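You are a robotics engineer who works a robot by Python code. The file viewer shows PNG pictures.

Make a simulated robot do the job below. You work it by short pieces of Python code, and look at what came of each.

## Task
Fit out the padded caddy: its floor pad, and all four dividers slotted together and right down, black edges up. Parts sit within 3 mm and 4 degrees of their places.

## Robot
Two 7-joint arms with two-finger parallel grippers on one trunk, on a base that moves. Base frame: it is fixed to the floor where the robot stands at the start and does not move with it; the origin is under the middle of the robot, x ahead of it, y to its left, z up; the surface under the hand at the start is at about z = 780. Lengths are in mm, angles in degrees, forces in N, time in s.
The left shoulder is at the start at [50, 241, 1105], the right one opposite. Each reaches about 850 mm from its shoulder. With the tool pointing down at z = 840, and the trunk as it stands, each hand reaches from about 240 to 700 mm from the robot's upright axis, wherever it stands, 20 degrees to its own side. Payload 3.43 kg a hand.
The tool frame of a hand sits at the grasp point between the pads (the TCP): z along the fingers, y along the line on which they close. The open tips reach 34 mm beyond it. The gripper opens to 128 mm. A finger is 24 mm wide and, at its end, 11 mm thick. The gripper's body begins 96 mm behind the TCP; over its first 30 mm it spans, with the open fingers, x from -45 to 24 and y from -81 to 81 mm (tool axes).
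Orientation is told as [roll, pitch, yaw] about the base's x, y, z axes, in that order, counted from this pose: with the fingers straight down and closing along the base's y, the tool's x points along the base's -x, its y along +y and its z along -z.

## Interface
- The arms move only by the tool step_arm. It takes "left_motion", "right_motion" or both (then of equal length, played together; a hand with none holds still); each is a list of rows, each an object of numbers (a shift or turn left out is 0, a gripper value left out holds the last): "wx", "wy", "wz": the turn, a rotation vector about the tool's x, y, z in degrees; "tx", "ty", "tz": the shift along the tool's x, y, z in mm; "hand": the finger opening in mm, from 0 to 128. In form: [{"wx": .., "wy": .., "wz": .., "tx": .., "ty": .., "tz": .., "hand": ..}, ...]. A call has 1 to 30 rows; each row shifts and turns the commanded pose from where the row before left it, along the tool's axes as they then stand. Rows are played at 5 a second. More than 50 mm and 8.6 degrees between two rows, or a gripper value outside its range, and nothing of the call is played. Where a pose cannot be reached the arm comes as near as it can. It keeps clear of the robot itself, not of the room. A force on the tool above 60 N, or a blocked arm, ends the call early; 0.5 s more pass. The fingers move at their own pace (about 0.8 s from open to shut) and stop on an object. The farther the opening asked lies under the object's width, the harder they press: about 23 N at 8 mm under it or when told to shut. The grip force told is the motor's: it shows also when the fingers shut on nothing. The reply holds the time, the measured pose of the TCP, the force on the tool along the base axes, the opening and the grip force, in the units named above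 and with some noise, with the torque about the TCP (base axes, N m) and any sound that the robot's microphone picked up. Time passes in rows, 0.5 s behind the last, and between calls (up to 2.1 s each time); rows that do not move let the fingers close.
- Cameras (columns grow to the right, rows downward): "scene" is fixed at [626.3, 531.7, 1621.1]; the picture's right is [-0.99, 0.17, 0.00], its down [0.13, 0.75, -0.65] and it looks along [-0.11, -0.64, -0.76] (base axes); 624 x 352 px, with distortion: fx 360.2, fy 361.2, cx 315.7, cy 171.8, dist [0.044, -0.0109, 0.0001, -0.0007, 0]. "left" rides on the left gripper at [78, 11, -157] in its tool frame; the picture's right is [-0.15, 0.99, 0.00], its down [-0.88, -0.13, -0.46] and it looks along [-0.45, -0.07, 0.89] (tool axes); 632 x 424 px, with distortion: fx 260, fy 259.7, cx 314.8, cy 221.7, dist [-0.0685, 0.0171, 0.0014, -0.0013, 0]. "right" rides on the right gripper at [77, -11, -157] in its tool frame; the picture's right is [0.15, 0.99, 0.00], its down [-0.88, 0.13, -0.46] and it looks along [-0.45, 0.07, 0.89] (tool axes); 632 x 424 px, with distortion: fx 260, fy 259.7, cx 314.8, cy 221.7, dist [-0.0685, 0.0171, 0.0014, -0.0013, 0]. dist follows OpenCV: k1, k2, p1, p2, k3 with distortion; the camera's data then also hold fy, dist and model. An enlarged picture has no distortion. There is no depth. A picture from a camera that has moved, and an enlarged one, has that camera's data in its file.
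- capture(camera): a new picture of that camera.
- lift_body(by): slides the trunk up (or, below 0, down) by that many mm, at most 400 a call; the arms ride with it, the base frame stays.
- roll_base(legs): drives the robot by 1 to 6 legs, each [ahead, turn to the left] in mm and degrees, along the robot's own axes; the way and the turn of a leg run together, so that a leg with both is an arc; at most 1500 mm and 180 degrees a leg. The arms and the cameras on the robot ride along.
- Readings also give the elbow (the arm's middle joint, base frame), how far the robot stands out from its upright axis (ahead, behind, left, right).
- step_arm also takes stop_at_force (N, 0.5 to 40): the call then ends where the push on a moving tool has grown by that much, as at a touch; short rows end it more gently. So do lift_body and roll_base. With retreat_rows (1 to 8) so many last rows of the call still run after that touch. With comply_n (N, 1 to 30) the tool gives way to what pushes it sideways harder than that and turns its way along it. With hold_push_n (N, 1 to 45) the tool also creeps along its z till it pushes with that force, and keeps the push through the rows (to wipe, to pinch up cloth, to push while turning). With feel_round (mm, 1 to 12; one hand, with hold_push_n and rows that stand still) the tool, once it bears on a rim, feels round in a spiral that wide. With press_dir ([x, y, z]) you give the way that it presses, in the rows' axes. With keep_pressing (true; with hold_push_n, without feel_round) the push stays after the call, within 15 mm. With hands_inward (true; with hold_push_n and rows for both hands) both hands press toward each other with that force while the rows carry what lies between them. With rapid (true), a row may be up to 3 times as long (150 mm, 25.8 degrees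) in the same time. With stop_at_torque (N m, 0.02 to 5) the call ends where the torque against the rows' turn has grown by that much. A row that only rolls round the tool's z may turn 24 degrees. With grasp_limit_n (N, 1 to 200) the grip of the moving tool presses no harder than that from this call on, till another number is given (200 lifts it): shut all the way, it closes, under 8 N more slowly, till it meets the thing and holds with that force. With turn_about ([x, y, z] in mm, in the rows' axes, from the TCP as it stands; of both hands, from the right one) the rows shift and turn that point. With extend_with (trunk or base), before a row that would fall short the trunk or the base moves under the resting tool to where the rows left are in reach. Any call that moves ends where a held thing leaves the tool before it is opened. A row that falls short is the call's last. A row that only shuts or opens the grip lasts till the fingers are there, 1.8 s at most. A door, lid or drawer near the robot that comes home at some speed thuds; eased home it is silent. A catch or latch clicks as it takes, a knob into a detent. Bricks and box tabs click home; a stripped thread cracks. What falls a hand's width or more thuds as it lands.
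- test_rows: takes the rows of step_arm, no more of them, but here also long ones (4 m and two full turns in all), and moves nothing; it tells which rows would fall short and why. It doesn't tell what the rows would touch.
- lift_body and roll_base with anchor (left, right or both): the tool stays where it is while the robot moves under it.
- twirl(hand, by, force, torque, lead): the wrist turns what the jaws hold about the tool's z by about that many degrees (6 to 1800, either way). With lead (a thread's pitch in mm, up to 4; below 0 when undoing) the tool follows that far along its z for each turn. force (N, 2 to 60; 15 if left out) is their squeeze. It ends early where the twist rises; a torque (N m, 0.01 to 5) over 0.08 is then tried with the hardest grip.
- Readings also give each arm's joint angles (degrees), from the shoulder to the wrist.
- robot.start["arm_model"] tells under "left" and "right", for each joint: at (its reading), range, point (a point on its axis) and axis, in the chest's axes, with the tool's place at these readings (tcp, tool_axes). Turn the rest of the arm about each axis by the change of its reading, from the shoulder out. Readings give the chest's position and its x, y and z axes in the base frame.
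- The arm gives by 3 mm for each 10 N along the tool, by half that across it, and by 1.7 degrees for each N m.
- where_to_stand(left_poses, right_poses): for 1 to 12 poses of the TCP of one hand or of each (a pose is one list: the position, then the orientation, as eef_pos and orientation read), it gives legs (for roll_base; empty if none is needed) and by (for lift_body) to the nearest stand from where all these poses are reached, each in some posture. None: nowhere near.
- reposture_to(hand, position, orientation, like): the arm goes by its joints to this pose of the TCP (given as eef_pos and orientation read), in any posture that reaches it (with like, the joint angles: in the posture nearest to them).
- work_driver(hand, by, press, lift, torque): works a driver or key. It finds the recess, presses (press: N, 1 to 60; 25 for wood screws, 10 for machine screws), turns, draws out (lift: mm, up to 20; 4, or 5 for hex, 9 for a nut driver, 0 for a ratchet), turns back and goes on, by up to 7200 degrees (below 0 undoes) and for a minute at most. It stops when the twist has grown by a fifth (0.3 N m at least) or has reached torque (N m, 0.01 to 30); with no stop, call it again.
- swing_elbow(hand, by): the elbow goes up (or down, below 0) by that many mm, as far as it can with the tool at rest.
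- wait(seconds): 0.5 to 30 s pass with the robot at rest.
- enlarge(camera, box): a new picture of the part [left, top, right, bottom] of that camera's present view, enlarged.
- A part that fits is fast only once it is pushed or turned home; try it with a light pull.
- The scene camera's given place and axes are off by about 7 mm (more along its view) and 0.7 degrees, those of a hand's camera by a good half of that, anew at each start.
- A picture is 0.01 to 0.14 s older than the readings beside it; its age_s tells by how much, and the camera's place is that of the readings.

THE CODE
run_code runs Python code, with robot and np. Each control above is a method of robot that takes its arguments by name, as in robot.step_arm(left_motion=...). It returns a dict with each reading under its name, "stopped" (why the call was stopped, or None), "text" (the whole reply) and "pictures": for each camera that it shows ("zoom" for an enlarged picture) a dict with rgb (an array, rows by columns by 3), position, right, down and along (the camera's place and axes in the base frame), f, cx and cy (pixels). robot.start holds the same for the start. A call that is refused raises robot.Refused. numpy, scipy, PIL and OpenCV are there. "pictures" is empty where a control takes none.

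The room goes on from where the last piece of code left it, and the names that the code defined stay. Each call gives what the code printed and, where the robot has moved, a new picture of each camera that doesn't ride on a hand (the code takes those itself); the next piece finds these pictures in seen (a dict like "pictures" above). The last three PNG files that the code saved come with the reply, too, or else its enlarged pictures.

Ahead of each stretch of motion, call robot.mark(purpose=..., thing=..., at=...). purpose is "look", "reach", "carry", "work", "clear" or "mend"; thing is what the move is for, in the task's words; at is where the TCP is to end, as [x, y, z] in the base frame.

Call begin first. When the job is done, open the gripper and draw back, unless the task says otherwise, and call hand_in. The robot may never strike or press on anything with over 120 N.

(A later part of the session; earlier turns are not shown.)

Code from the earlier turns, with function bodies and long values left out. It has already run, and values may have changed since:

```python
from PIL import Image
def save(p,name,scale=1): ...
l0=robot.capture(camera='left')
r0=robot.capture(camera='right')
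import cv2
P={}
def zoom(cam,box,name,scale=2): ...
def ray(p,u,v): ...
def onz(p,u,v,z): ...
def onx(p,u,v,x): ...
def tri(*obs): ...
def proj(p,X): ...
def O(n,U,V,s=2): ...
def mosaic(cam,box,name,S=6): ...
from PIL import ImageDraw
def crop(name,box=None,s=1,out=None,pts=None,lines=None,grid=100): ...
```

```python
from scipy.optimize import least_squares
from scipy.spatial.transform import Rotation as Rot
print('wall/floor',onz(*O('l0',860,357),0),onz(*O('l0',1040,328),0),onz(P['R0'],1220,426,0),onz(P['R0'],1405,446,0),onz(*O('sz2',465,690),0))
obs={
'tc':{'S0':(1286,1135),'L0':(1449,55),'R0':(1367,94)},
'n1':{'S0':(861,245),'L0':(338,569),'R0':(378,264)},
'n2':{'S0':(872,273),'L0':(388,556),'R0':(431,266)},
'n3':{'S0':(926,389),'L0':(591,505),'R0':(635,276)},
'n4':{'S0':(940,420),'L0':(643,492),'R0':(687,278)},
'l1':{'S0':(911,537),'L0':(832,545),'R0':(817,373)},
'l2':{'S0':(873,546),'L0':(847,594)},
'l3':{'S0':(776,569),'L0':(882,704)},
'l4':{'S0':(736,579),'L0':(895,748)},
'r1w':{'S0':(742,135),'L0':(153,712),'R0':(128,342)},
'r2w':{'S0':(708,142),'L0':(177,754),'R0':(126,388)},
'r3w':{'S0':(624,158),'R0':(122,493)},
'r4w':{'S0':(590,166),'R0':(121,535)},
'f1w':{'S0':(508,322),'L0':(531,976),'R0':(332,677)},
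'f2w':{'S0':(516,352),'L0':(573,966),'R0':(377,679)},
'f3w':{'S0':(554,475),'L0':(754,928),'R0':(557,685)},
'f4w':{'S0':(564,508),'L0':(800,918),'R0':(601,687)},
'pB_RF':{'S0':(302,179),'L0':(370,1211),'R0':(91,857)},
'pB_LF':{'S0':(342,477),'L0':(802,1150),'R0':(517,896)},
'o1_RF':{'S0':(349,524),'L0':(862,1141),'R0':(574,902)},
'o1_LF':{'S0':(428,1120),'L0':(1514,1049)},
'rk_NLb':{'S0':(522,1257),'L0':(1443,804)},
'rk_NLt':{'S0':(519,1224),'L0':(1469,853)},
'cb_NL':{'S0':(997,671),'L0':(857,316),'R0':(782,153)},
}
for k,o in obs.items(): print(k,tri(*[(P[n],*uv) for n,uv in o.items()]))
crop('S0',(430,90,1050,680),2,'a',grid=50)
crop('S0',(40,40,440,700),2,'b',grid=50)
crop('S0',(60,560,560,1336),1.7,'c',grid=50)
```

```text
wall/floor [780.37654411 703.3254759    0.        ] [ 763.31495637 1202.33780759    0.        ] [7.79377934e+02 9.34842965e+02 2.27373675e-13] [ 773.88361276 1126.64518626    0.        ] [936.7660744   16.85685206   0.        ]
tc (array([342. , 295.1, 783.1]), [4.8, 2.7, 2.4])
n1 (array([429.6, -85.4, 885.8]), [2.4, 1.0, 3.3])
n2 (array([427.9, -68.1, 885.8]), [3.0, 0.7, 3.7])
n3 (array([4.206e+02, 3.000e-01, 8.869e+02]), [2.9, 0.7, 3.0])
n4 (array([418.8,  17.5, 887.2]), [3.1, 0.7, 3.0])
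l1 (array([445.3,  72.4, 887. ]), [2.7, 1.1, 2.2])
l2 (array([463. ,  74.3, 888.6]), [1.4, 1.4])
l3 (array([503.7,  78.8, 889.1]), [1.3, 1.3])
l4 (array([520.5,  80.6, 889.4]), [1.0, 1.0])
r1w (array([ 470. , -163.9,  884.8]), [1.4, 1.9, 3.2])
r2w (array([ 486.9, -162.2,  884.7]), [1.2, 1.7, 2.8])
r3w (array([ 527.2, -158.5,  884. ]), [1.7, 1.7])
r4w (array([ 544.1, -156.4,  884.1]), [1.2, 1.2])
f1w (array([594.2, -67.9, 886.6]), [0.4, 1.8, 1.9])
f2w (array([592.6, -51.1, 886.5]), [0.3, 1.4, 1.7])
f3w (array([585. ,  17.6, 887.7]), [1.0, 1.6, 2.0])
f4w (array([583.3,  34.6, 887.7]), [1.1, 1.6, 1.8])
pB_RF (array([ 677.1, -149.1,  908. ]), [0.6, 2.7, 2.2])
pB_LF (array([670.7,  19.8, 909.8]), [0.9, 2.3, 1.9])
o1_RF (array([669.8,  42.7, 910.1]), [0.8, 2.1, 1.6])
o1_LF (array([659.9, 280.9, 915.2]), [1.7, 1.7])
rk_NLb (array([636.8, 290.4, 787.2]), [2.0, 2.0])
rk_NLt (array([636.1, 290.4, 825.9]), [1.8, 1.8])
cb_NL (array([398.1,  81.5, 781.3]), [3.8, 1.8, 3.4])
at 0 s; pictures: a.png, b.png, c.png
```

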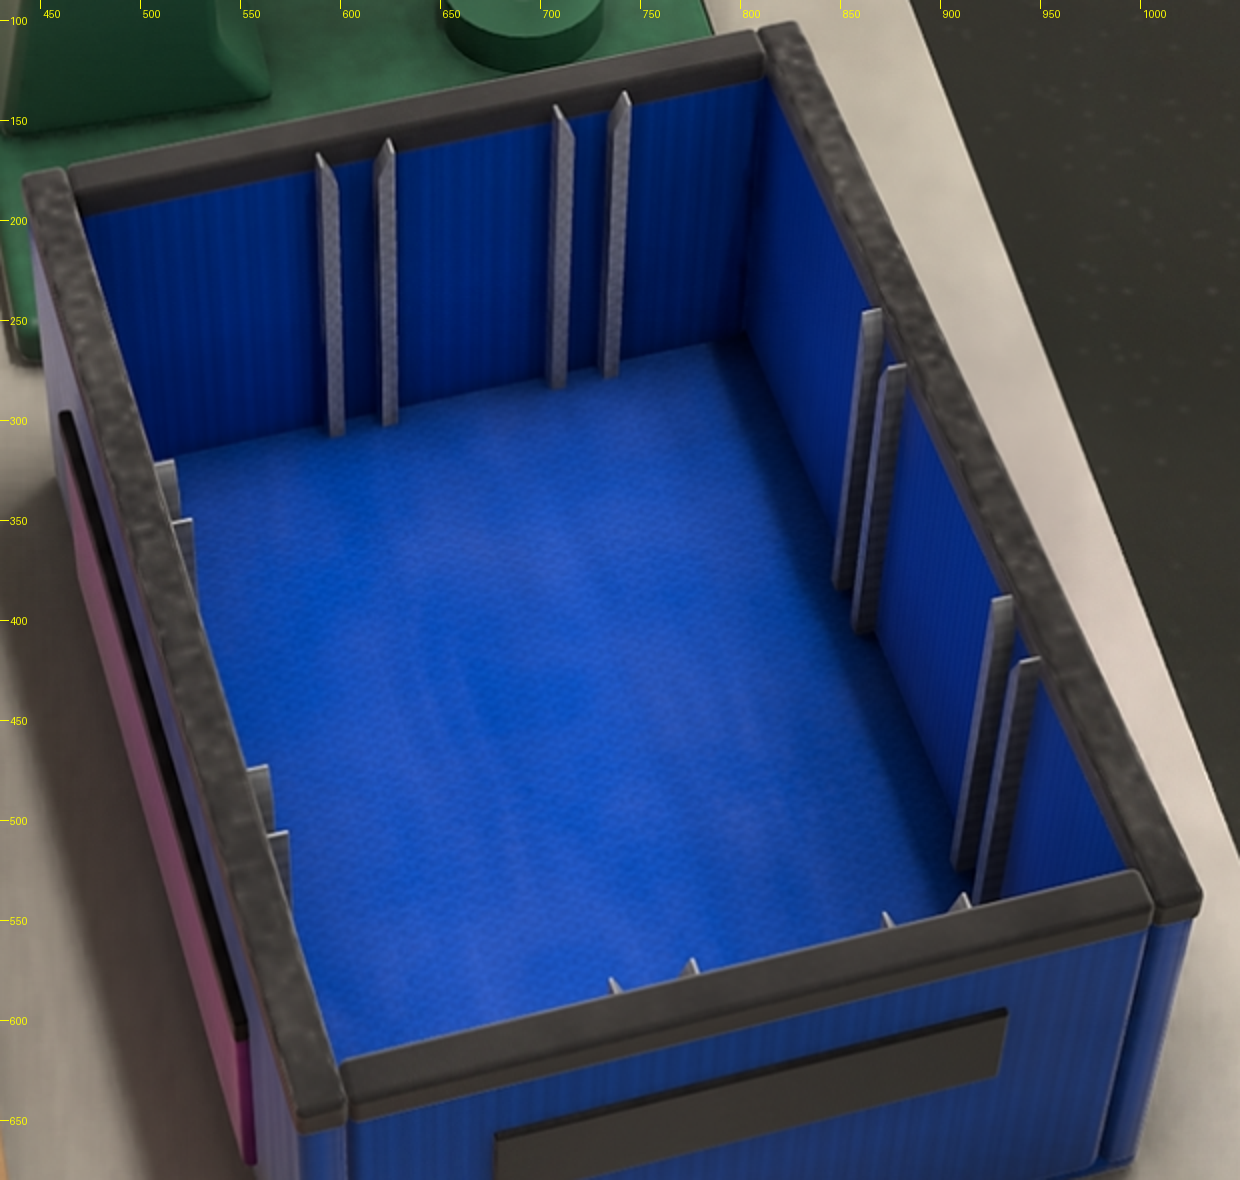

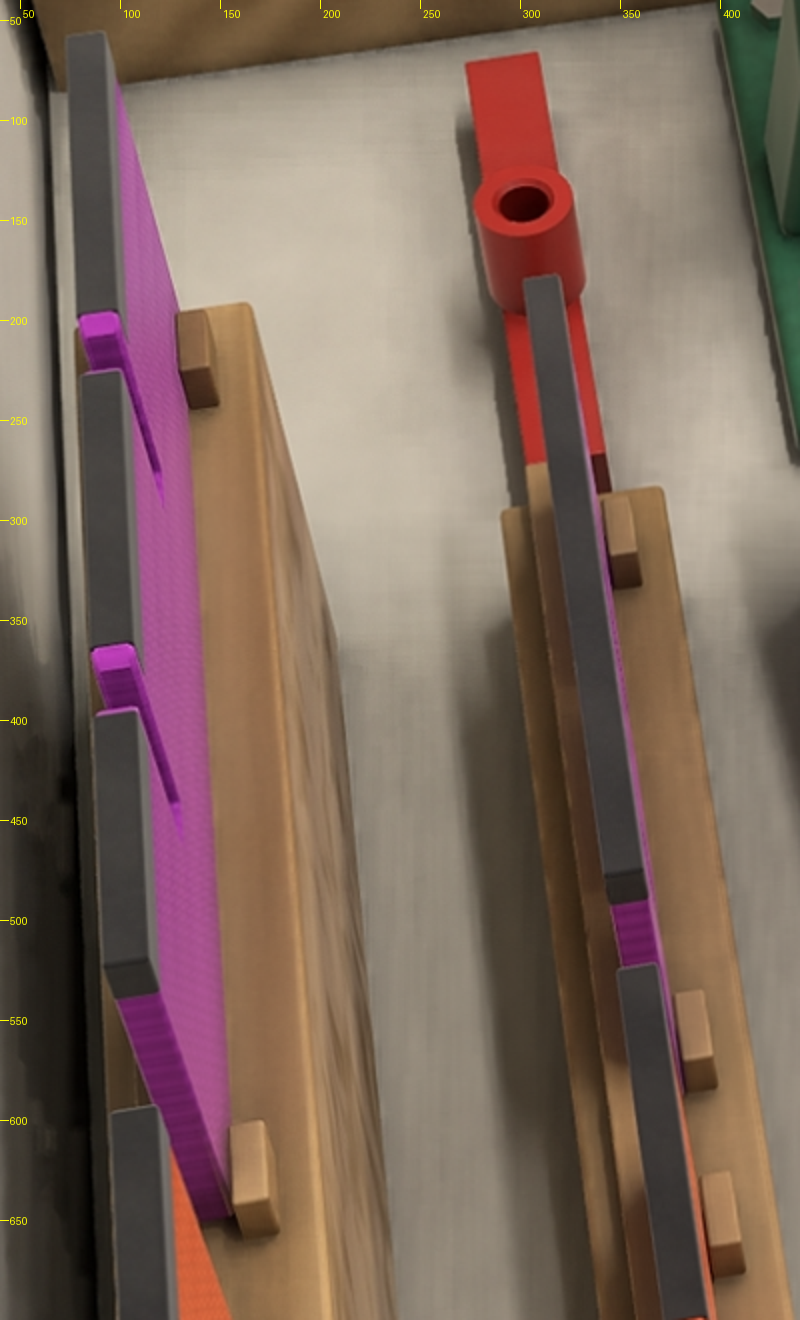

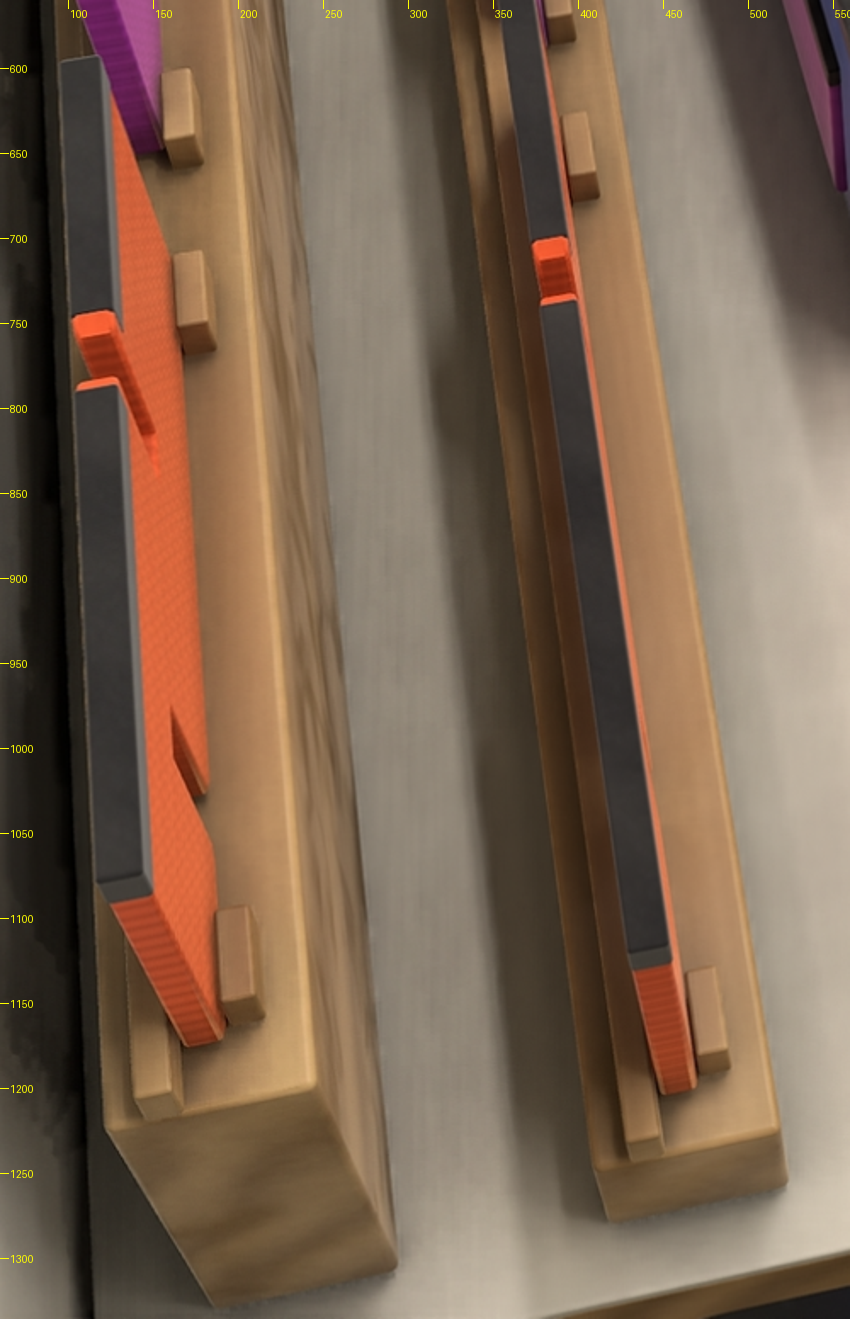

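```python
mosaic('left',[385,150,530,300],'Lw',S=5); crop('Lw')
mosaic('scene',[0,40,260,352],'Sw',S=3); crop('Sw')
mosaic('scene',[395,0,540,195],'Sg',S=5); crop('Sg')
```

```text
Lw 4 (796, 779, 3) pos sd [0. 0. 0.]
Sw 6 (924, 771, 3) pos sd [0. 0. 0.]
Sg 8 (962, 719, 3) pos sd [0. 0. 0.]
at 0 s; pictures: Lw.png, Sw.png, Sg.png
```

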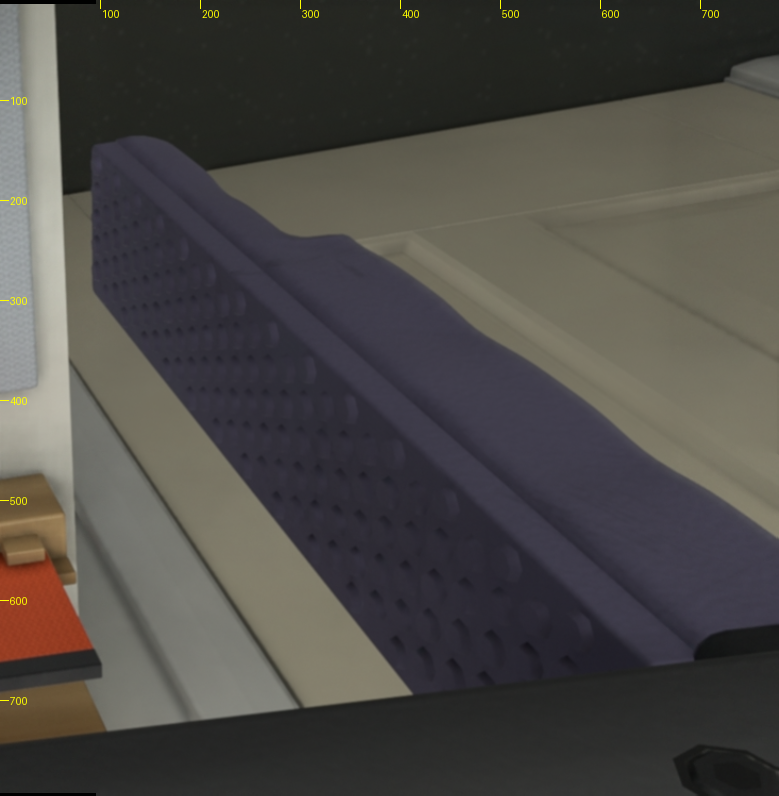

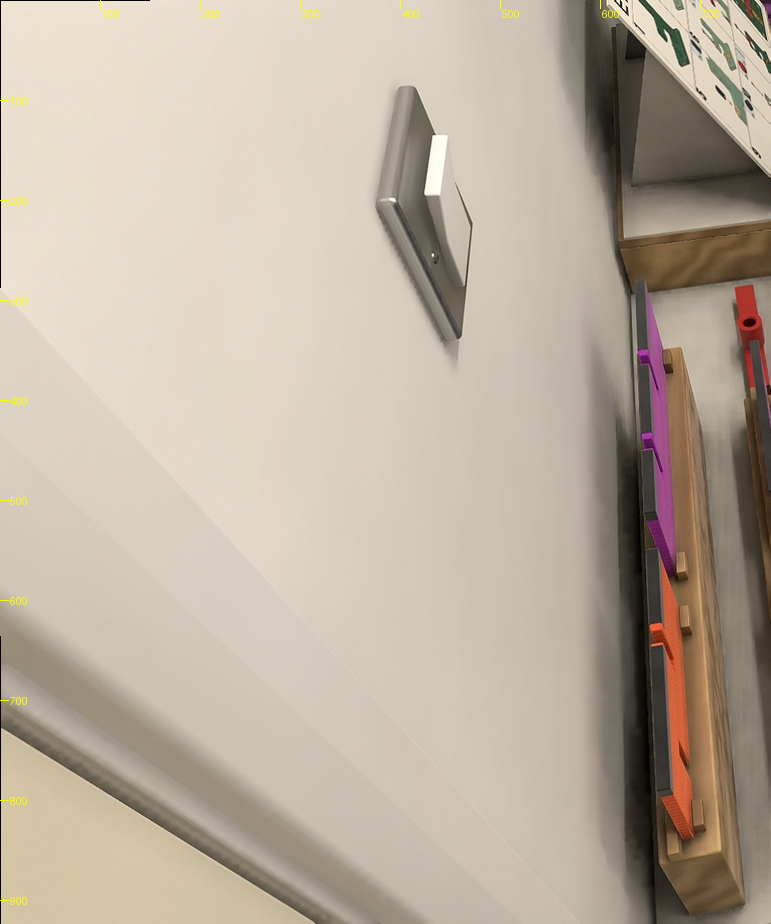

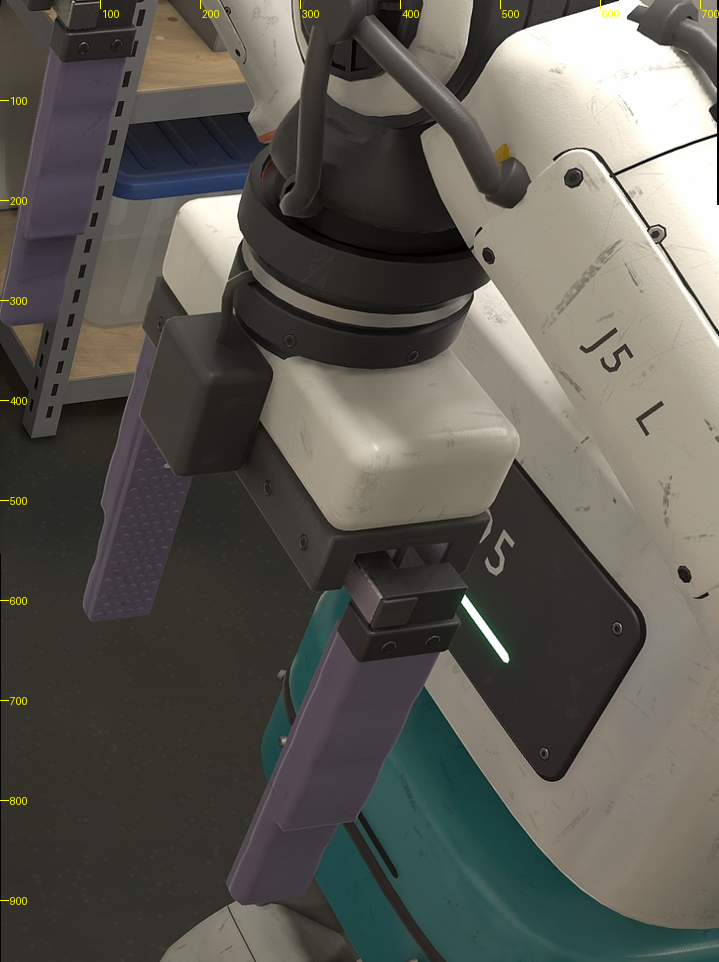

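```python
def corr(p,e):
    R=np.stack([p['right'],p['down'],p['along']],1); U,_,Vt=np.linalg.svd(R);R=U@Vt
    q=dict(p); R2=R@Rot.from_rotvec(np.radians(e[3:6])).as_matrix()
    q['position']=np.array(p['position'])+R@e[:3]; q['right'],q['down'],q['along']=R2.T
    return q
CI={'scene':0,'left':1,'right':2}
sig=np.array([[4,4,7,.45,.45,.45],[2.5,2.5,3.5,.25,.25,.25],[2.5,2.5,3.5,.25,.25,.25]])
names=list(obs)
X0=np.array([tri(*[(P[n],*uv) for n,uv in obs[k].items()])[0] for k in names])
ribs=[k for k in names if k[0] in 'nlrf' and k[1] in '1234']
def res(x):
    E=x[:18].reshape(3,6);X=dict(zip(names,x[18:].reshape(-1,3)))
    r=list((E/sig).ravel())
    C={n:corr(P[n],E[CI[P[n]['cam']]]) for n in ['S0','L0','R0']}
    for k in names:
        for n,uv in obs[k].items(): r+=list((proj(C[n],X[k])[0]-uv)/1.2)
    zr=np.array([X[k][2] for k in ribs]); r+=list((zr-zr.mean())/0.2)
    zr=np.array([X[k][2] for k in ['pB_RF','pB_LF','o1_RF','o1_LF']]); r+=list((zr-zr.mean())/0.2)
    zr=np.array([X[k][2] for k in ['tc','rk_NLb','cb_NL']]); r+=list((zr-zr.mean())/0.7); r.append((zr.mean()-780)/3)
    return np.array(r)
s=least_squares(res,np.r_[np.zeros(18),X0.ravel()],loss='soft_l1')
E=s.x[:18].reshape(3,6);X=dict(zip(names,s.x[18:].reshape(-1,3)))
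np.set_printoptions(suppress=True,precision=2,linewidth=150)
print(E,s.cost)
for k in names: print(k,X[k])
def C(n): return corr(P[n],E[CI[P[n]['cam']]])
def planline(n,u,v):
    o,d=ray(C(n),u,v);return o[:2],d[:2]/np.linalg.norm(d[:2])
for a,b in [((70,358),(0,725)),((303,707),(320,922))]:
    o1,d1=planline('Lw',*a);o2,d2=planline('Sw',*b)
    t=np.linalg.solve(np.stack([d1,-d2],1),o2-o1);print('door edge',o1+d1*t[0])
print('door foot',onz(C('Lw'),65,193,0),onz(C('Lw'),720,82,0))
zt=np.mean([X[k][2] for k in ['tc','rk_NLb','cb_NL']]);print(zt)
for uv in [(65,90),(114,1300),(293,1305),(184,1329),(416,1279),(522,1257),(1286,1135),(850,0)]: print(uv,onz(C('S0'),*uv,zt))
```

```text
[[ -0.18  -2.62 -12.5   -0.16   0.31   0.12]
 [ -0.39  -0.93   0.54   0.2   -0.03   0.23]
 [  0.35   0.32   2.21  -0.04   0.16  -0.25]] 12.602426171940568
tc [339.04 298.56 779.9 ]
n1 [426.03 -83.43 888.31]
n2 [424.22 -66.18 888.31]
n3 [417.33   1.73 888.31]
n4 [415.52  18.92 888.33]
l1 [442.09  73.68 888.23]
l2 [458.82  75.54 888.32]
l3 [499.83  79.67 888.3 ]
l4 [516.82  81.27 888.3 ]
r1w [ 466.03 -161.24  888.3 ]
r2w [ 482.84 -159.53  888.28]
r3w [ 523.85 -155.65  888.31]
r4w [ 540.76 -153.62  888.31]
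f1w [590.57 -66.48 888.31]
f2w [588.88 -49.65 888.29]
f3w [581.85  18.63 888.32]
f4w [580.18  35.65 888.3 ]
pB_RF [ 672.91 -147.27  910.04]
pB_LF [667.87  20.62 910.05]
o1_RF [667.08  43.54 910.06]
o1_LF [659.93 282.1  910.03]
rk_NLb [636.5  292.4  780.35]
rk_NLt [635.77 292.27 819.67]
cb_NL [395.14  83.38 780.61]
door edge [789.02 423.26]
door edge [789.43 422.57]
door foot [786.01 526.11   0.  ] [ 766.47 1203.42    0.  ]
780.2851889989548
(65, 90) [ 806.58 -360.39  780.29]
(114, 1300) [786.53 281.47 780.29]
(293, 1305) [721.68 294.52 780.29]
(184, 1329) [761.44 295.91 780.29]
(416, 1279) [676.19 293.3  780.29]
(522, 1257) [636.47 292.38 780.29]
(1286, 1135) [339.55 298.75 780.29]
(850, 0) [ 359.92 -358.01  780.29]
at 0 s; pictures: none, as the robot has not moved
```

```python
TY=np.radians(1.75); tn=np.array([np.cos(TY),np.sin(TY),0]); tt=np.array([-np.sin(TY),np.cos(TY),0])
def onplane(p,u,v,n,c):
    o,d=ray(p,u,v); return o+d*(c-n@o)/(n@d)
print('n-coords: door',tn@[789.2,423,0],'table back',tn@[786.5,281.5,0],'far rack',tn@[741.5,295.2,0],'near rack',tn@[656.3,292.8,0])
Sw=C('Sw')
for c in [795,800,805]:
    a=onplane(Sw,0,435,tn,c); b=onplane(Sw,0,288,tt,tt@a); print('frame front',c,a,'wall',b,tn@b)
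# frame edges in the left camera
Lw=C('Lw')
for uv in [(78,500),(195,718)]:
    for c in [795,800,805]: print(uv,c,onplane(Lw,*uv,tn,c))
for uv in [(0,620),(0,660),(0,700)]:
    print(uv,onplane(Sw,*uv,tn,800))
# skirting / wall foot seen by the scene camera
for uv in [(587,60),(590,130),(612,500),(615,600)]:
    print(uv,[ (z,round(float(tn@onz(Sw,*uv,z)),1)) for z in (0,100,600,780)])
for c in [805,815,825,835]:
    print(c,'switch',onplane(Sw,397,88,tn,c),onplane(Sw,376,208,tn,c),onplane(Sw,447,340,tn,c))
# gripper body in the scene camera (left hand at start)
Sg=C('Sg'); T0=np.array([348.0,132.5,1194.9])
pts=[]
for sy in (-1,1):
    for sx in(-1,1):
        pts+= [T0+[12*sx,64*sy,-34],T0+[12*sx,75*sy,-34],T0+[24*sx,62*sy,110],T0+[24*sx,62*sy,160],T0+[12*sx,81*sy,96]]
crop('Sg',s=1.3,pts=proj(Sg,pts))
```

```text
n-coords: door 801.7497009760888 table back 794.7297606616397 far rack 750.1691267049622 near rack 664.9355723339708
frame front 795 [ 783.79  379.05 1464.96] wall [ 762.29  378.4  1500.77] 773.4931619007774
frame front 800 [ 788.95  373.81 1459.43] wall [ 766.75  373.13 1496.42] 777.7828010728942
frame front 805 [ 794.11  368.57 1453.9 ] wall [ 771.2   367.87 1492.08] 782.0724402450109
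(78, 500) 795 [784.19 365.99 590.4 ]
(78, 500) 800 [789.13 368.14 583.11]
(78, 500) 805 [794.06 370.28 575.81]
(195, 718) 795 [784.26 363.51 809.73]
(195, 718) 800 [789.2  365.63 804.54]
(195, 718) 805 [794.14 367.75 799.35]
(0, 620) [ 787.95  406.73 1442.36]
(0, 660) [ 787.74  413.55 1438.83]
(0, 700) [ 787.53  420.26 1435.35]
(587, 60) [(0, 1024.0), (100, 1000.7), (600, 884.2), (780, 842.2)]
(590, 130) [(0, 1017.3), (100, 994.4), (600, 879.9), (780, 838.7)]
(612, 500) [(0, 982.0), (100, 961.3), (600, 857.6), (780, 820.3)]
(615, 600) [(0, 980.4), (100, 959.8), (600, 856.6), (780, 819.5)]
805 switch [ 803.82   51.04 1326.07] [ 801.11  139.56 1324.6 ] [ 801.26  134.63 1235.31]
815 switch [ 814.74   20.89 1307.09] [ 811.87  114.89 1305.53] [ 812.03  109.66 1210.71]
825 switch [ 825.67   -9.26 1288.11] [ 822.63   90.22 1286.46] [ 822.8    84.68 1186.11]
835 switch [ 836.59  -39.42 1269.14] [ 833.39   65.55 1267.39] [ 833.57   59.71 1161.5 ]
at 0 s; pictures: Sg.png
```

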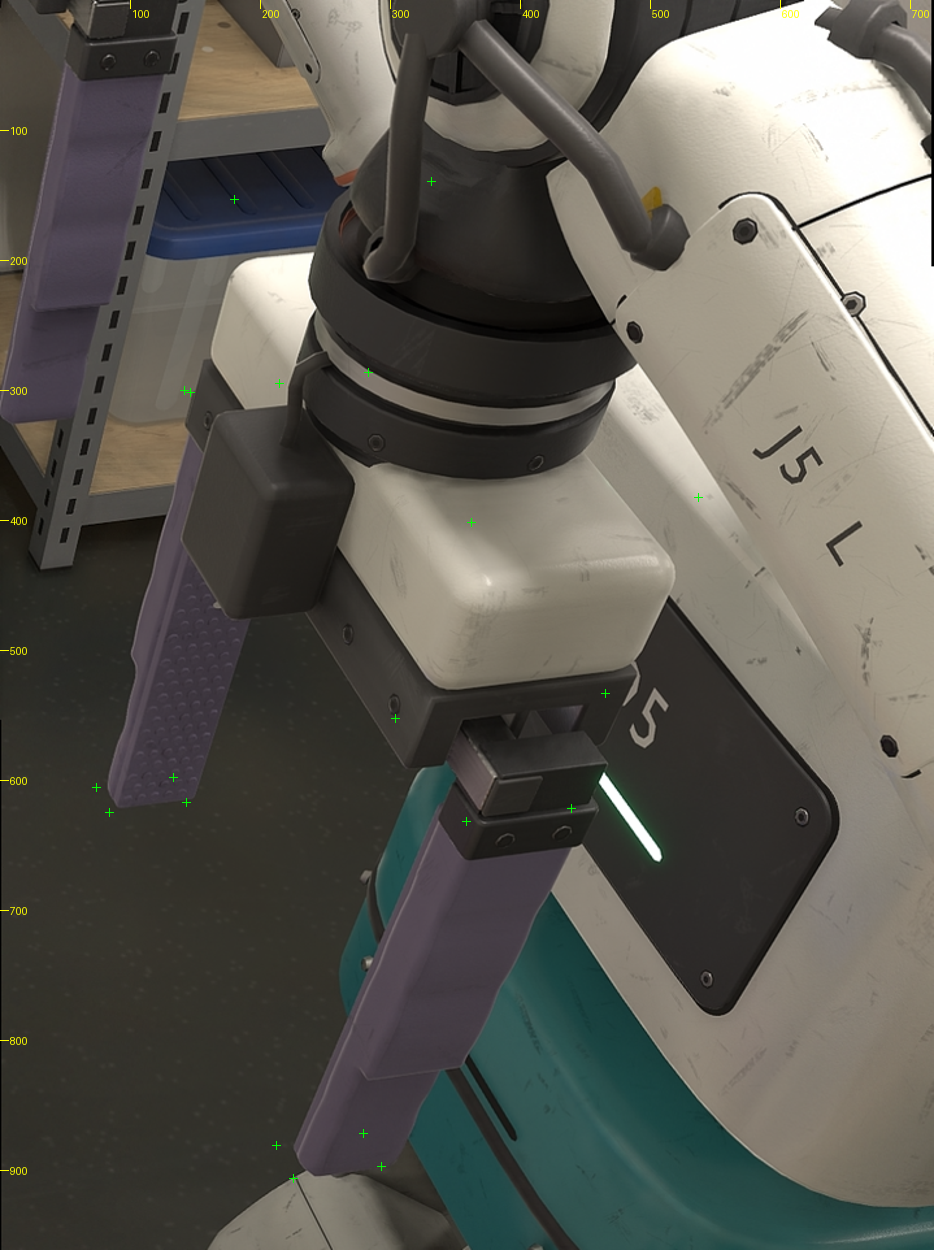

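```python
mosaic('left',[80,0,400,170],'Lb',S=3); crop('Lb')
mosaic('right',[100,0,540,170],'Rb',S=3); crop('Rb')
mosaic('scene',[360,100,624,352],'Sb',S=4); crop('Sb')
P['l0']['cam']='left';P['r0']['cam']='right'
for n,T,uvs in [('l0',[348.0,132.5,1194.9],[(222,641),(1090,545)]),('r0',[334.8,-163.6,1219.6],[(193,557),(1060,652)])]:
    for uv in uvs:
        for xx in (20,24): print(n,uv,xx,onx(C(n),(uv[0]-.5)/2,(uv[1]-.5)/2,T[0]-xx)-T)
for b in [(0,288),(0,435)]:
    o1,d1=planline('Lw',195,718);o2,d2=planline('Sw',*b)
    t=np.linalg.solve(np.stack([d1,-d2],1),o2-o1);p=o1+d1*t[0];print(p,tn[:2]@p)
print(robot.where_to_stand(left_poses=[[472,207,825,0,0,2],[502,-37,830,0,0,-84],[738,170,1010,0,0,-88],[660,170,930,0,0,-88]],right_poses=[[745,-50,1010,0,0,-88],[487,17,900,0,0,6]]))
```

```text
Lb 4 (560, 1049, 3) pos sd [0. 0. 0.]
Rb 6 (563, 1446, 3) pos sd [0. 0. 0.]
Sb 8 (996, 1042, 3) pos sd [0. 0. 0.]
l0 (222, 641) 20 [-20.   -70.79  93.64]
l0 (222, 641) 24 [-24.   -65.27  97.9 ]
l0 (1090, 545) 20 [-20.    73.25  94.85]
l0 (1090, 545) 24 [-24.    68.92  99.02]
r0 (193, 557) 20 [-20.   -67.04  97.29]
r0 (193, 557) 24 [-24.   -63.13 101.32]
r0 (1060, 652) 20 [-20.    70.63  97.51]
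r0 (1060, 652) 24 [-24.    64.91 101.52]
[777.39 360.55] 788.0422964171679
[794.7  367.99] 805.5628358669427
{'stopped': None, 'text': 'legs: [[0.0, -18.4], [237.2, 0.0], [0.0, 18.4]]\nby: 100.0', 'legs': [[0.0, -18.4], [237.2, 0.0], [0.0, 18.4]], 'by': 100.0, 'pictures': {}}
at 0 s; pictures: scene, Lb.png, Rb.png, Sb.png
```

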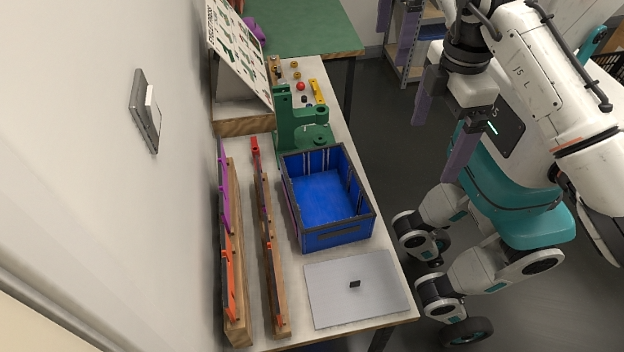

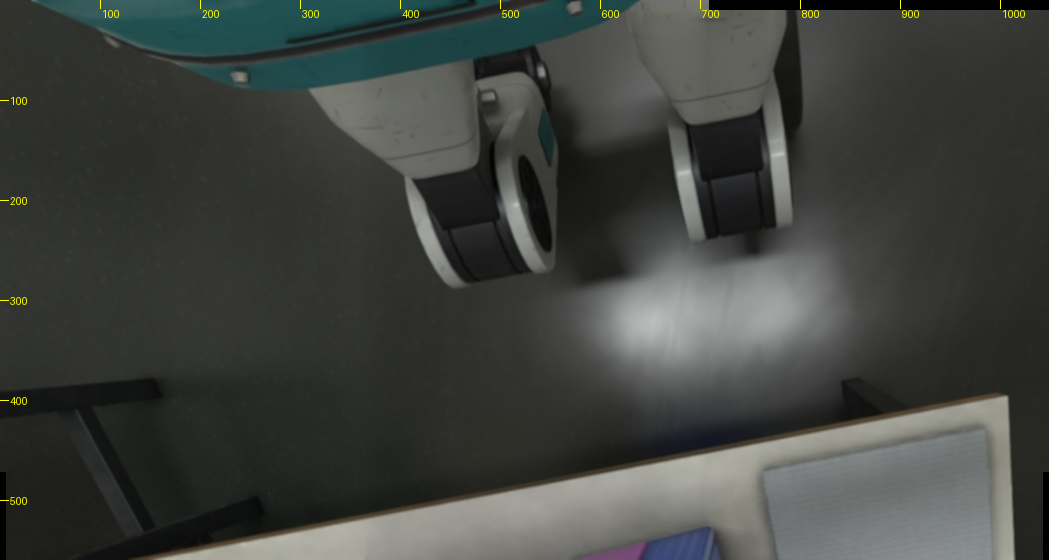

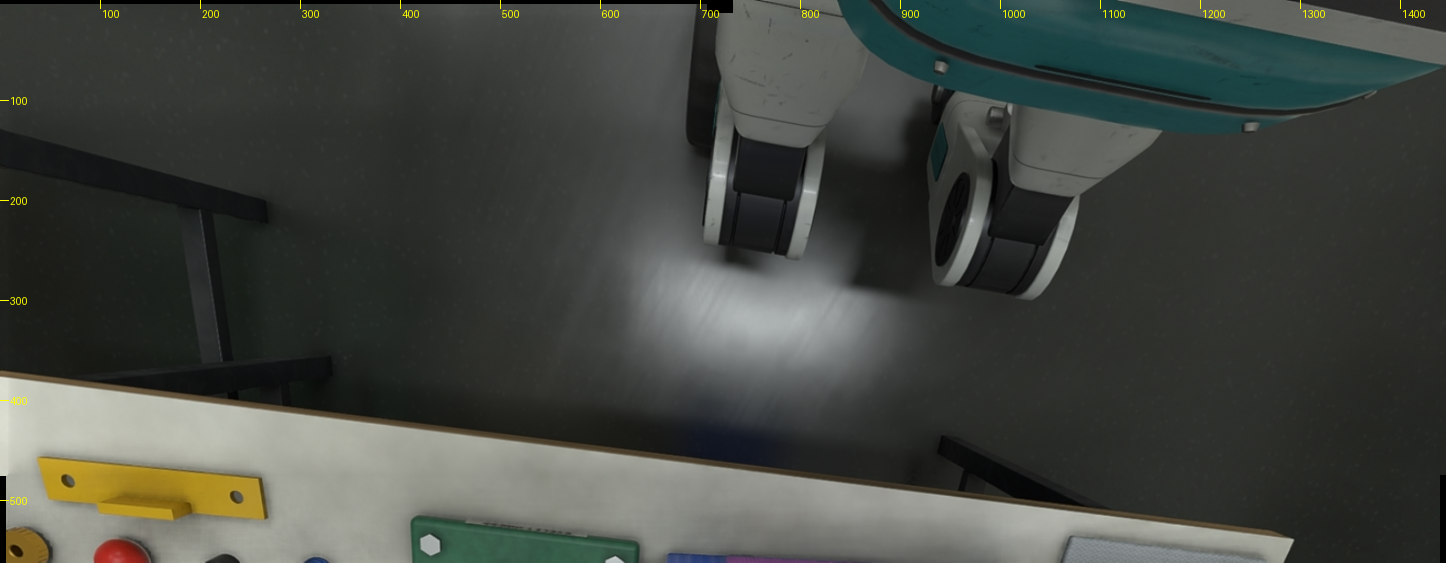

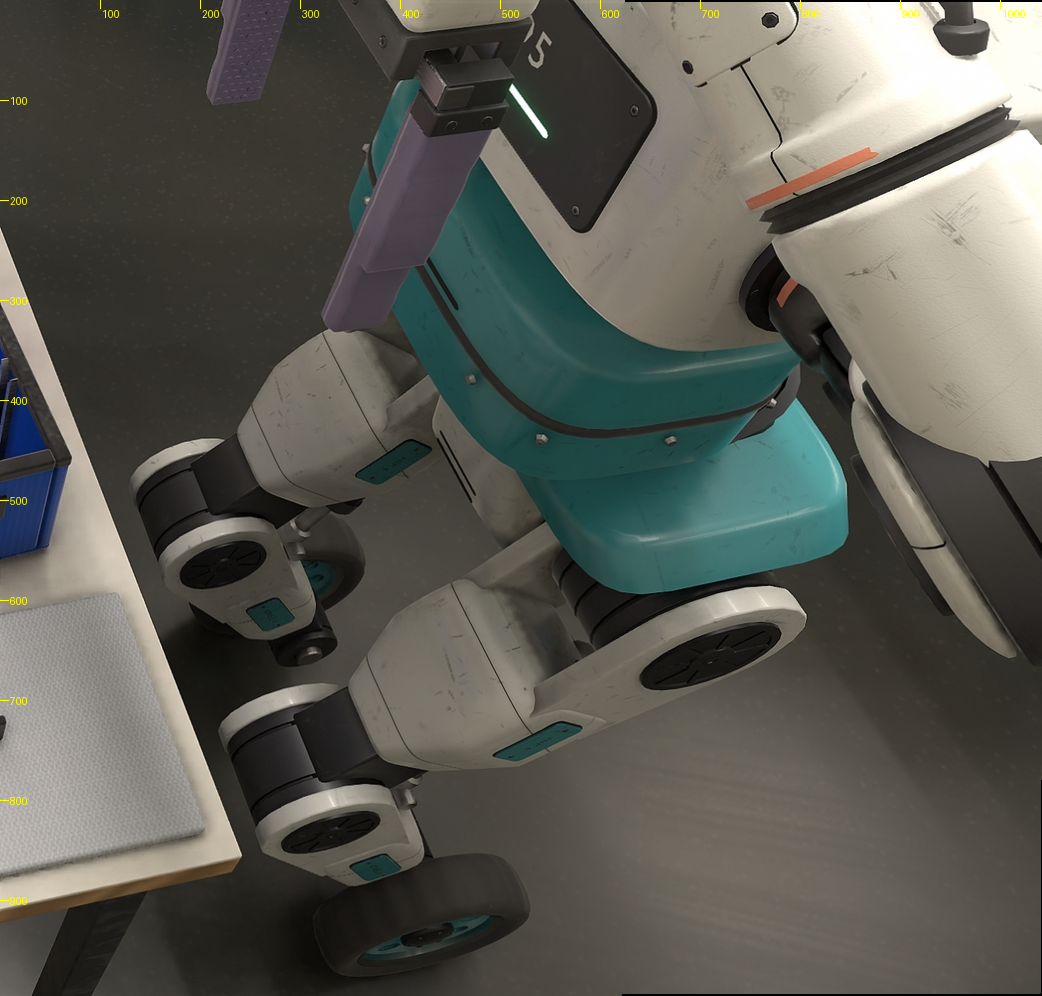

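```python
Lb,Rb,Sb=C('Lb'),C('Rb'),C('Sb')
print('leg foot',onz(Lb,843,381,0),onz(Lb,860,378,0),onz(Rb,942,436,0),onz(Rb,938,452,0))
print('left knee',tri((Lb,742,233),(Rb,987,291)),tri((Lb,790,222),(Rb,1035,298)))
print('trunk bolt',tri((Lb,240,77),(Rb,941,67)),tri((Lb,574,8),(Rb,1251,127)))
def Rori(o): return Rot.from_euler('xyz',o,degrees=True).as_matrix()@np.diag([-1.,1,-1])
def ori(R): return Rot.from_matrix(R@np.diag([-1.,1,-1])).as_euler('xyz',degrees=True)
def rel(p0,R0,p1,R1):
    t=R0.T@(np.array(p1,float)-p0); w=np.degrees(Rot.from_matrix(R0.T@R1).as_rotvec())
    return dict(tx=float(t[0]),ty=float(t[1]),tz=float(t[2]),wx=float(w[0]),wy=float(w[1]),wz=float(w[2]))
cmd={'left':(np.array([348.4,132.4,1195.2]),Rori([0,0,0])),'right':(np.array([334.7,-163.4,1219.8]),Rori([0,0,0]))}
def test(hand,poses,shift=(0,0,0)):
    p,R=cmd[hand];rows=[]
    for q in poses:
        p1=np.array(q[:3],float)-shift;R1=Rori(q[3:6]);rows.append(rel(p,R,p1,R1));p,R=p1,R1
    r=robot.test_rows(**{hand+'_motion':rows});print(hand,shift,r['text']);return r
Lp=[[472,207,900,0,0,2],[472,207,825,0,0,2],[472,207,960,0,0,2],[502,-37,960,0,0,-84],[502,-37,830,0,0,-84],[502,-37,960,0,0,-84],[660,170,980,0,0,-88],[660,170,925,0,0,-88],[660,170,1020,0,0,-88],[462,-35,1020,0,0,-84],[462,-35,900,0,0,-84],[462,-35,1000,0,0,-84],[735,170,1060,0,0,-88],[738,170,1010,0,0,-88],[735,170,1060,0,0,-88],[520,-30,1020,0,0,-84],[520,-30,900,0,0,-84]]
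Rp=[[740,-50,1070,0,0,-88],[745,-50,1010,0,0,-88],[740,-50,1060,0,0,-88],[487,17,1020,0,0,6],[487,17,900,0,0,6],[487,17,1000,0,0,6],[666,-53,980,0,0,-88],[666,-53,925,0,0,-88],[666,-53,1020,0,0,-88],[495,-68,1020,0,0,6],[495,-68,900,0,0,6]]
for sh in [(130,0,0),(170,0,0),(170,0,80)]:
    test('left',Lp,sh);test('right',Rp,sh);test('left',Rp,sh)
```

```text
leg foot [371.48 252.49   0.  ] [371.16 279.72   0.  ] [370.45 250.74   0.  ] [396.19 251.44   0.  ]
left knee (array([184.8, 131.1, 403.7]), [0.1, 0.1]) (array([184. , 181.1, 415.1]), [0.2, 0.2])
trunk bolt (array([136.2, -77.7, 904.8]), [0.1, 0.1]) (array([135.7,  78.1, 905.6]), [0.0, 0.0])
left (130, 0, 0) every row is in reach
right (130, 0, 0) right hand would fall short: row 1, 2, 3, 4, 5, 6 (row 1: the arm is stretched; short by 18.0 mm and 5.0 degrees; another posture of the arm reaches the last pose; with extend_with the robot looks for a place from which the rows are in reach)
left (130, 0, 0) left hand would fall short: row 1, 2, 3, 4, 10, 11 (row 1: the arm is stretched; short by 73.0 mm and 19.0 degrees; another posture of the arm reaches the last pose; with extend_with the robot looks for a place from which the rows are in reach)
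left (170, 0, 0) every row is in reach
right (170, 0, 0) right hand would fall short: row 4 (row 4: the arm would meet the other arm; short by 13.0 mm and 5.0 degrees; another posture of the arm reaches the last pose; with extend_with the robot looks for a place from which the rows are in reach)
left (170, 0, 0) left hand would fall short: row 1, 2, 3, 10, 11 (row 1: the arm would meet the robot's body; short by 32.0 mm and 9.0 degrees; another posture of the arm reaches the last pose; with extend_with the robot looks for a place from which the rows are in reach)
left (170, 0, 80) every row is in reach
right (170, 0, 80) every row is in reach
left (170, 0, 80) left hand would fall short: row 1, 3, 10, 11 (row 1: the arm would meet the robot's body; short by 6.0 mm and 1.0 degrees; another posture of the arm reaches the last pose; with extend_with the robot looks for a place from which the rows are in reach)
at 0 s; pictures: scene
```

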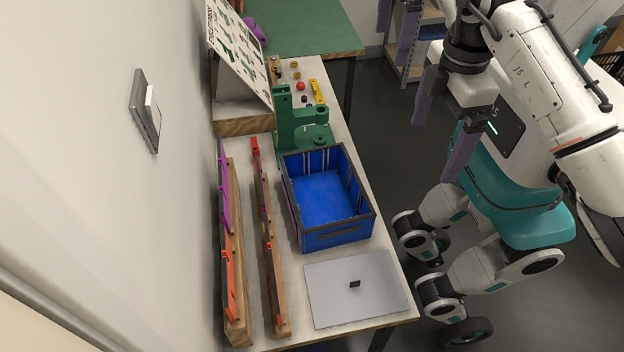

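```python
robot.mark(purpose='reach',thing='floor pad',at=[472,207,825])
r=robot.lift_body(by=80); print(r['stopped'],r['chest position'])
r=robot.roll_base(legs=[[170,0]]); print(r['text'])
l1=robot.capture(camera='left'); r1=robot.capture(camera='right')
print(l1['text'])
save(l1['pictures']['left'],'l1.png',2); save(r1['pictures']['right'],'r1.png',2)
```

```text
None [0.5, -0.4, 1186.0]
clock: 3.5
left_eef_pos: [519.4, 132.6, 1275.0]
left_orientation: [0.0, 0.0, 0.0]
left_contact_force: [-0.1, 0.6, 0.6]
left_moment: [-0.01, 0.01, -0.01]
left_width: 128.1
left_grip_force: 0.0
left_joint angles: [131.9, 30.6, -82.2, 91.3, 130.2, -115.1, 72.6]
left_elbow: [425.1, 382.7, 1371.9]
right_eef_pos: [504.6, -163.3, 1300.0]
right_orientation: [0.0, -0.1, -0.1]
right_contact_force: [-0.3, -0.9, -0.6]
right_moment: [0.02, 0.0, 0.05]
right_width: 127.9
right_grip_force: 0.0
right_joint angles: [141.8, 34.6, -91.2, 90.4, -44.0, 115.2, -113.7]
right_elbow: [384.1, -400.4, 1391.6]
trunk travel left (down, up): [-356.0, 45.0]
robot x, y, heading: [171.2, 1.1, 0.1]
stands out: [393.0, 280.0, 446.0, 463.0]
chest position: [171.5, -0.6, 1185.5]
chest axes: [[1.0, 0.0, 0.0003], [0.0, 1.0, 0.0], [-0.0003, 0.0, 1.0]]
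taken
at 4 s; pictures: scene, l1.png, r1.png
```

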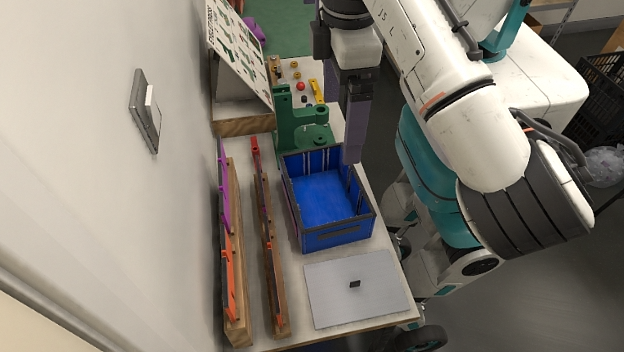

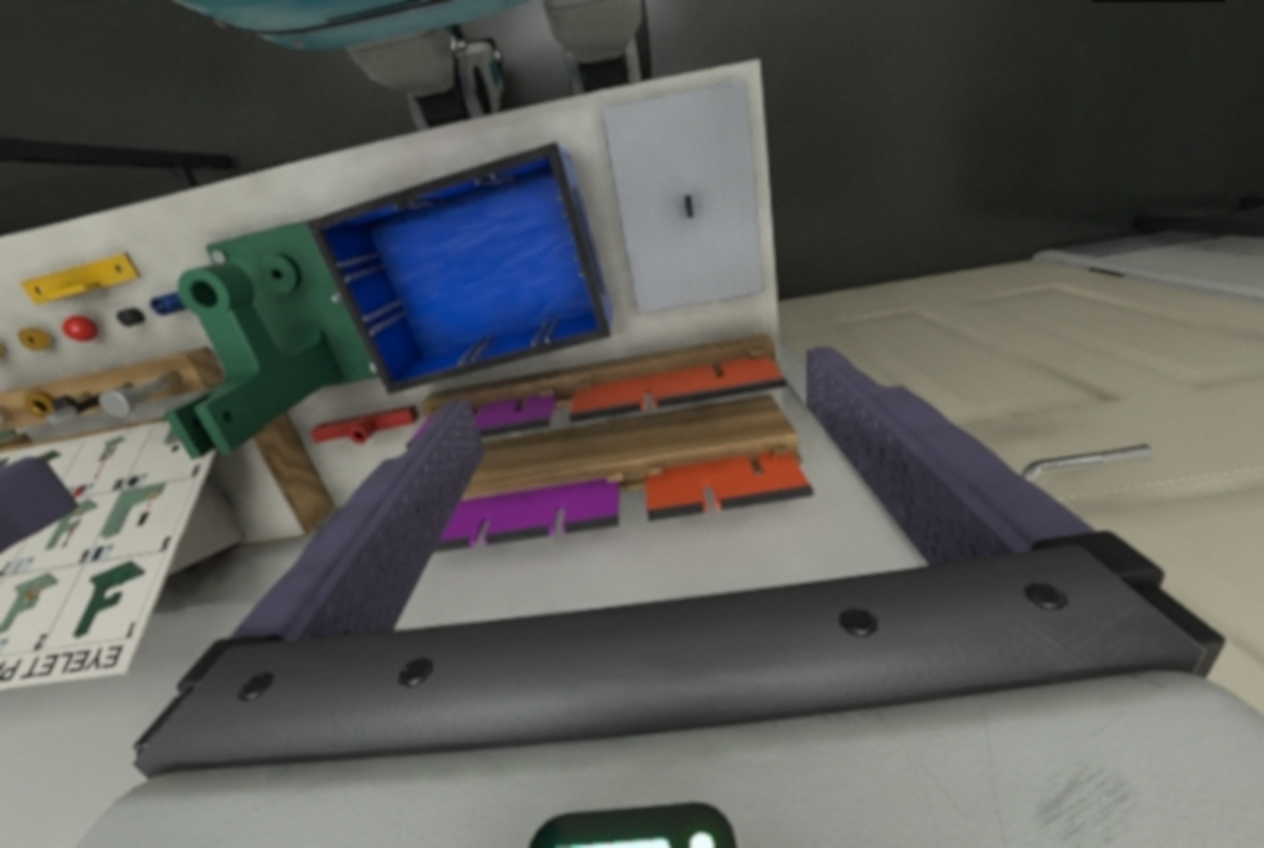

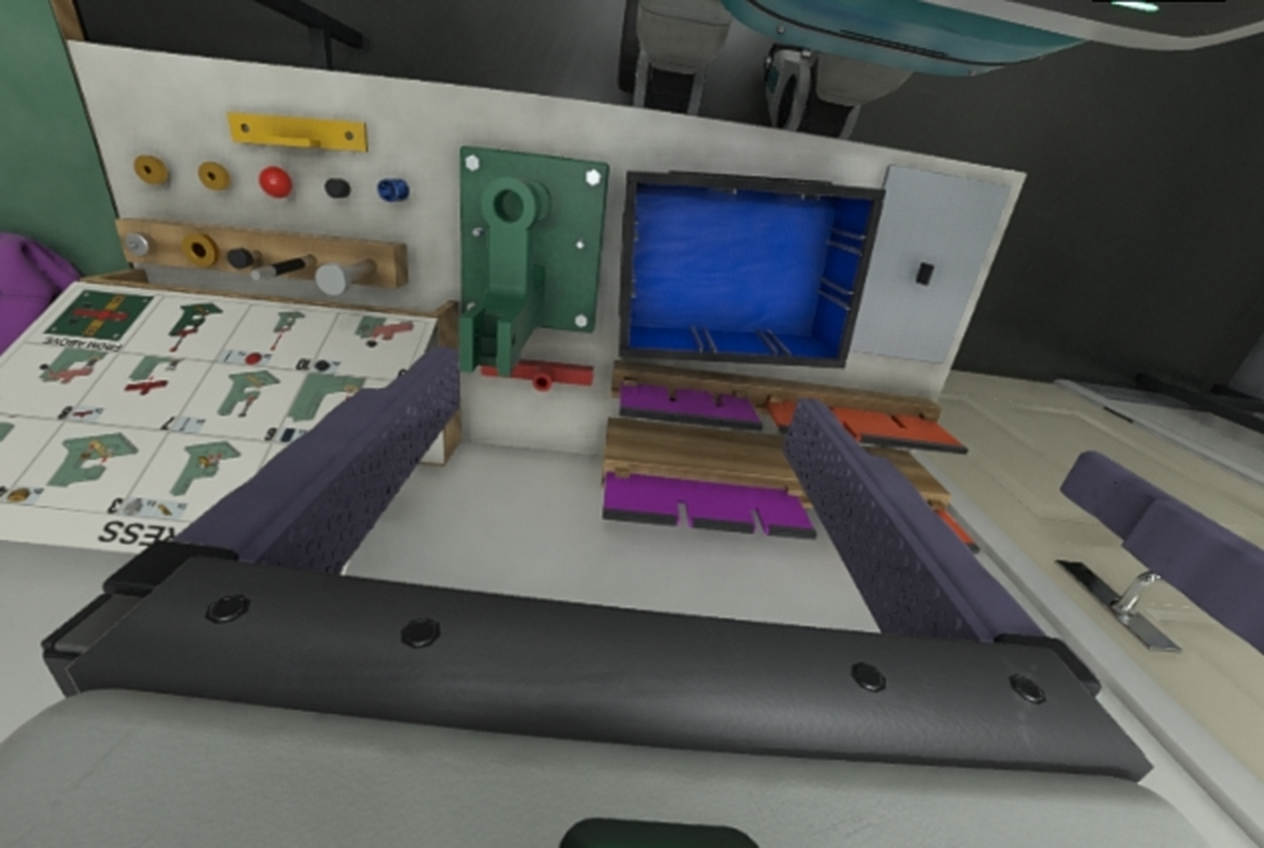

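```python
RD={'L0':robot.start,'R0':robot.start,'L1':r,'R1':r}
last=r
mosaic('left',[150,25,420,290],'L1'); mosaic('right',[295,75,540,300],'R1'); mosaic('right',[440,170,632,340],'R1w',S=5)
crop('L1');crop('R1');crop('R1w')
```

```text
L1 15 (1673, 1754, 3) pos sd [0. 0. 0.]
R1 12 (1441, 1583, 3) pos sd [0. 0. 0.]
R1w 6 (933, 1074, 3) pos sd [0. 0. 0.]
at 4 s; pictures: L1.png, R1.png, R1w.png
```

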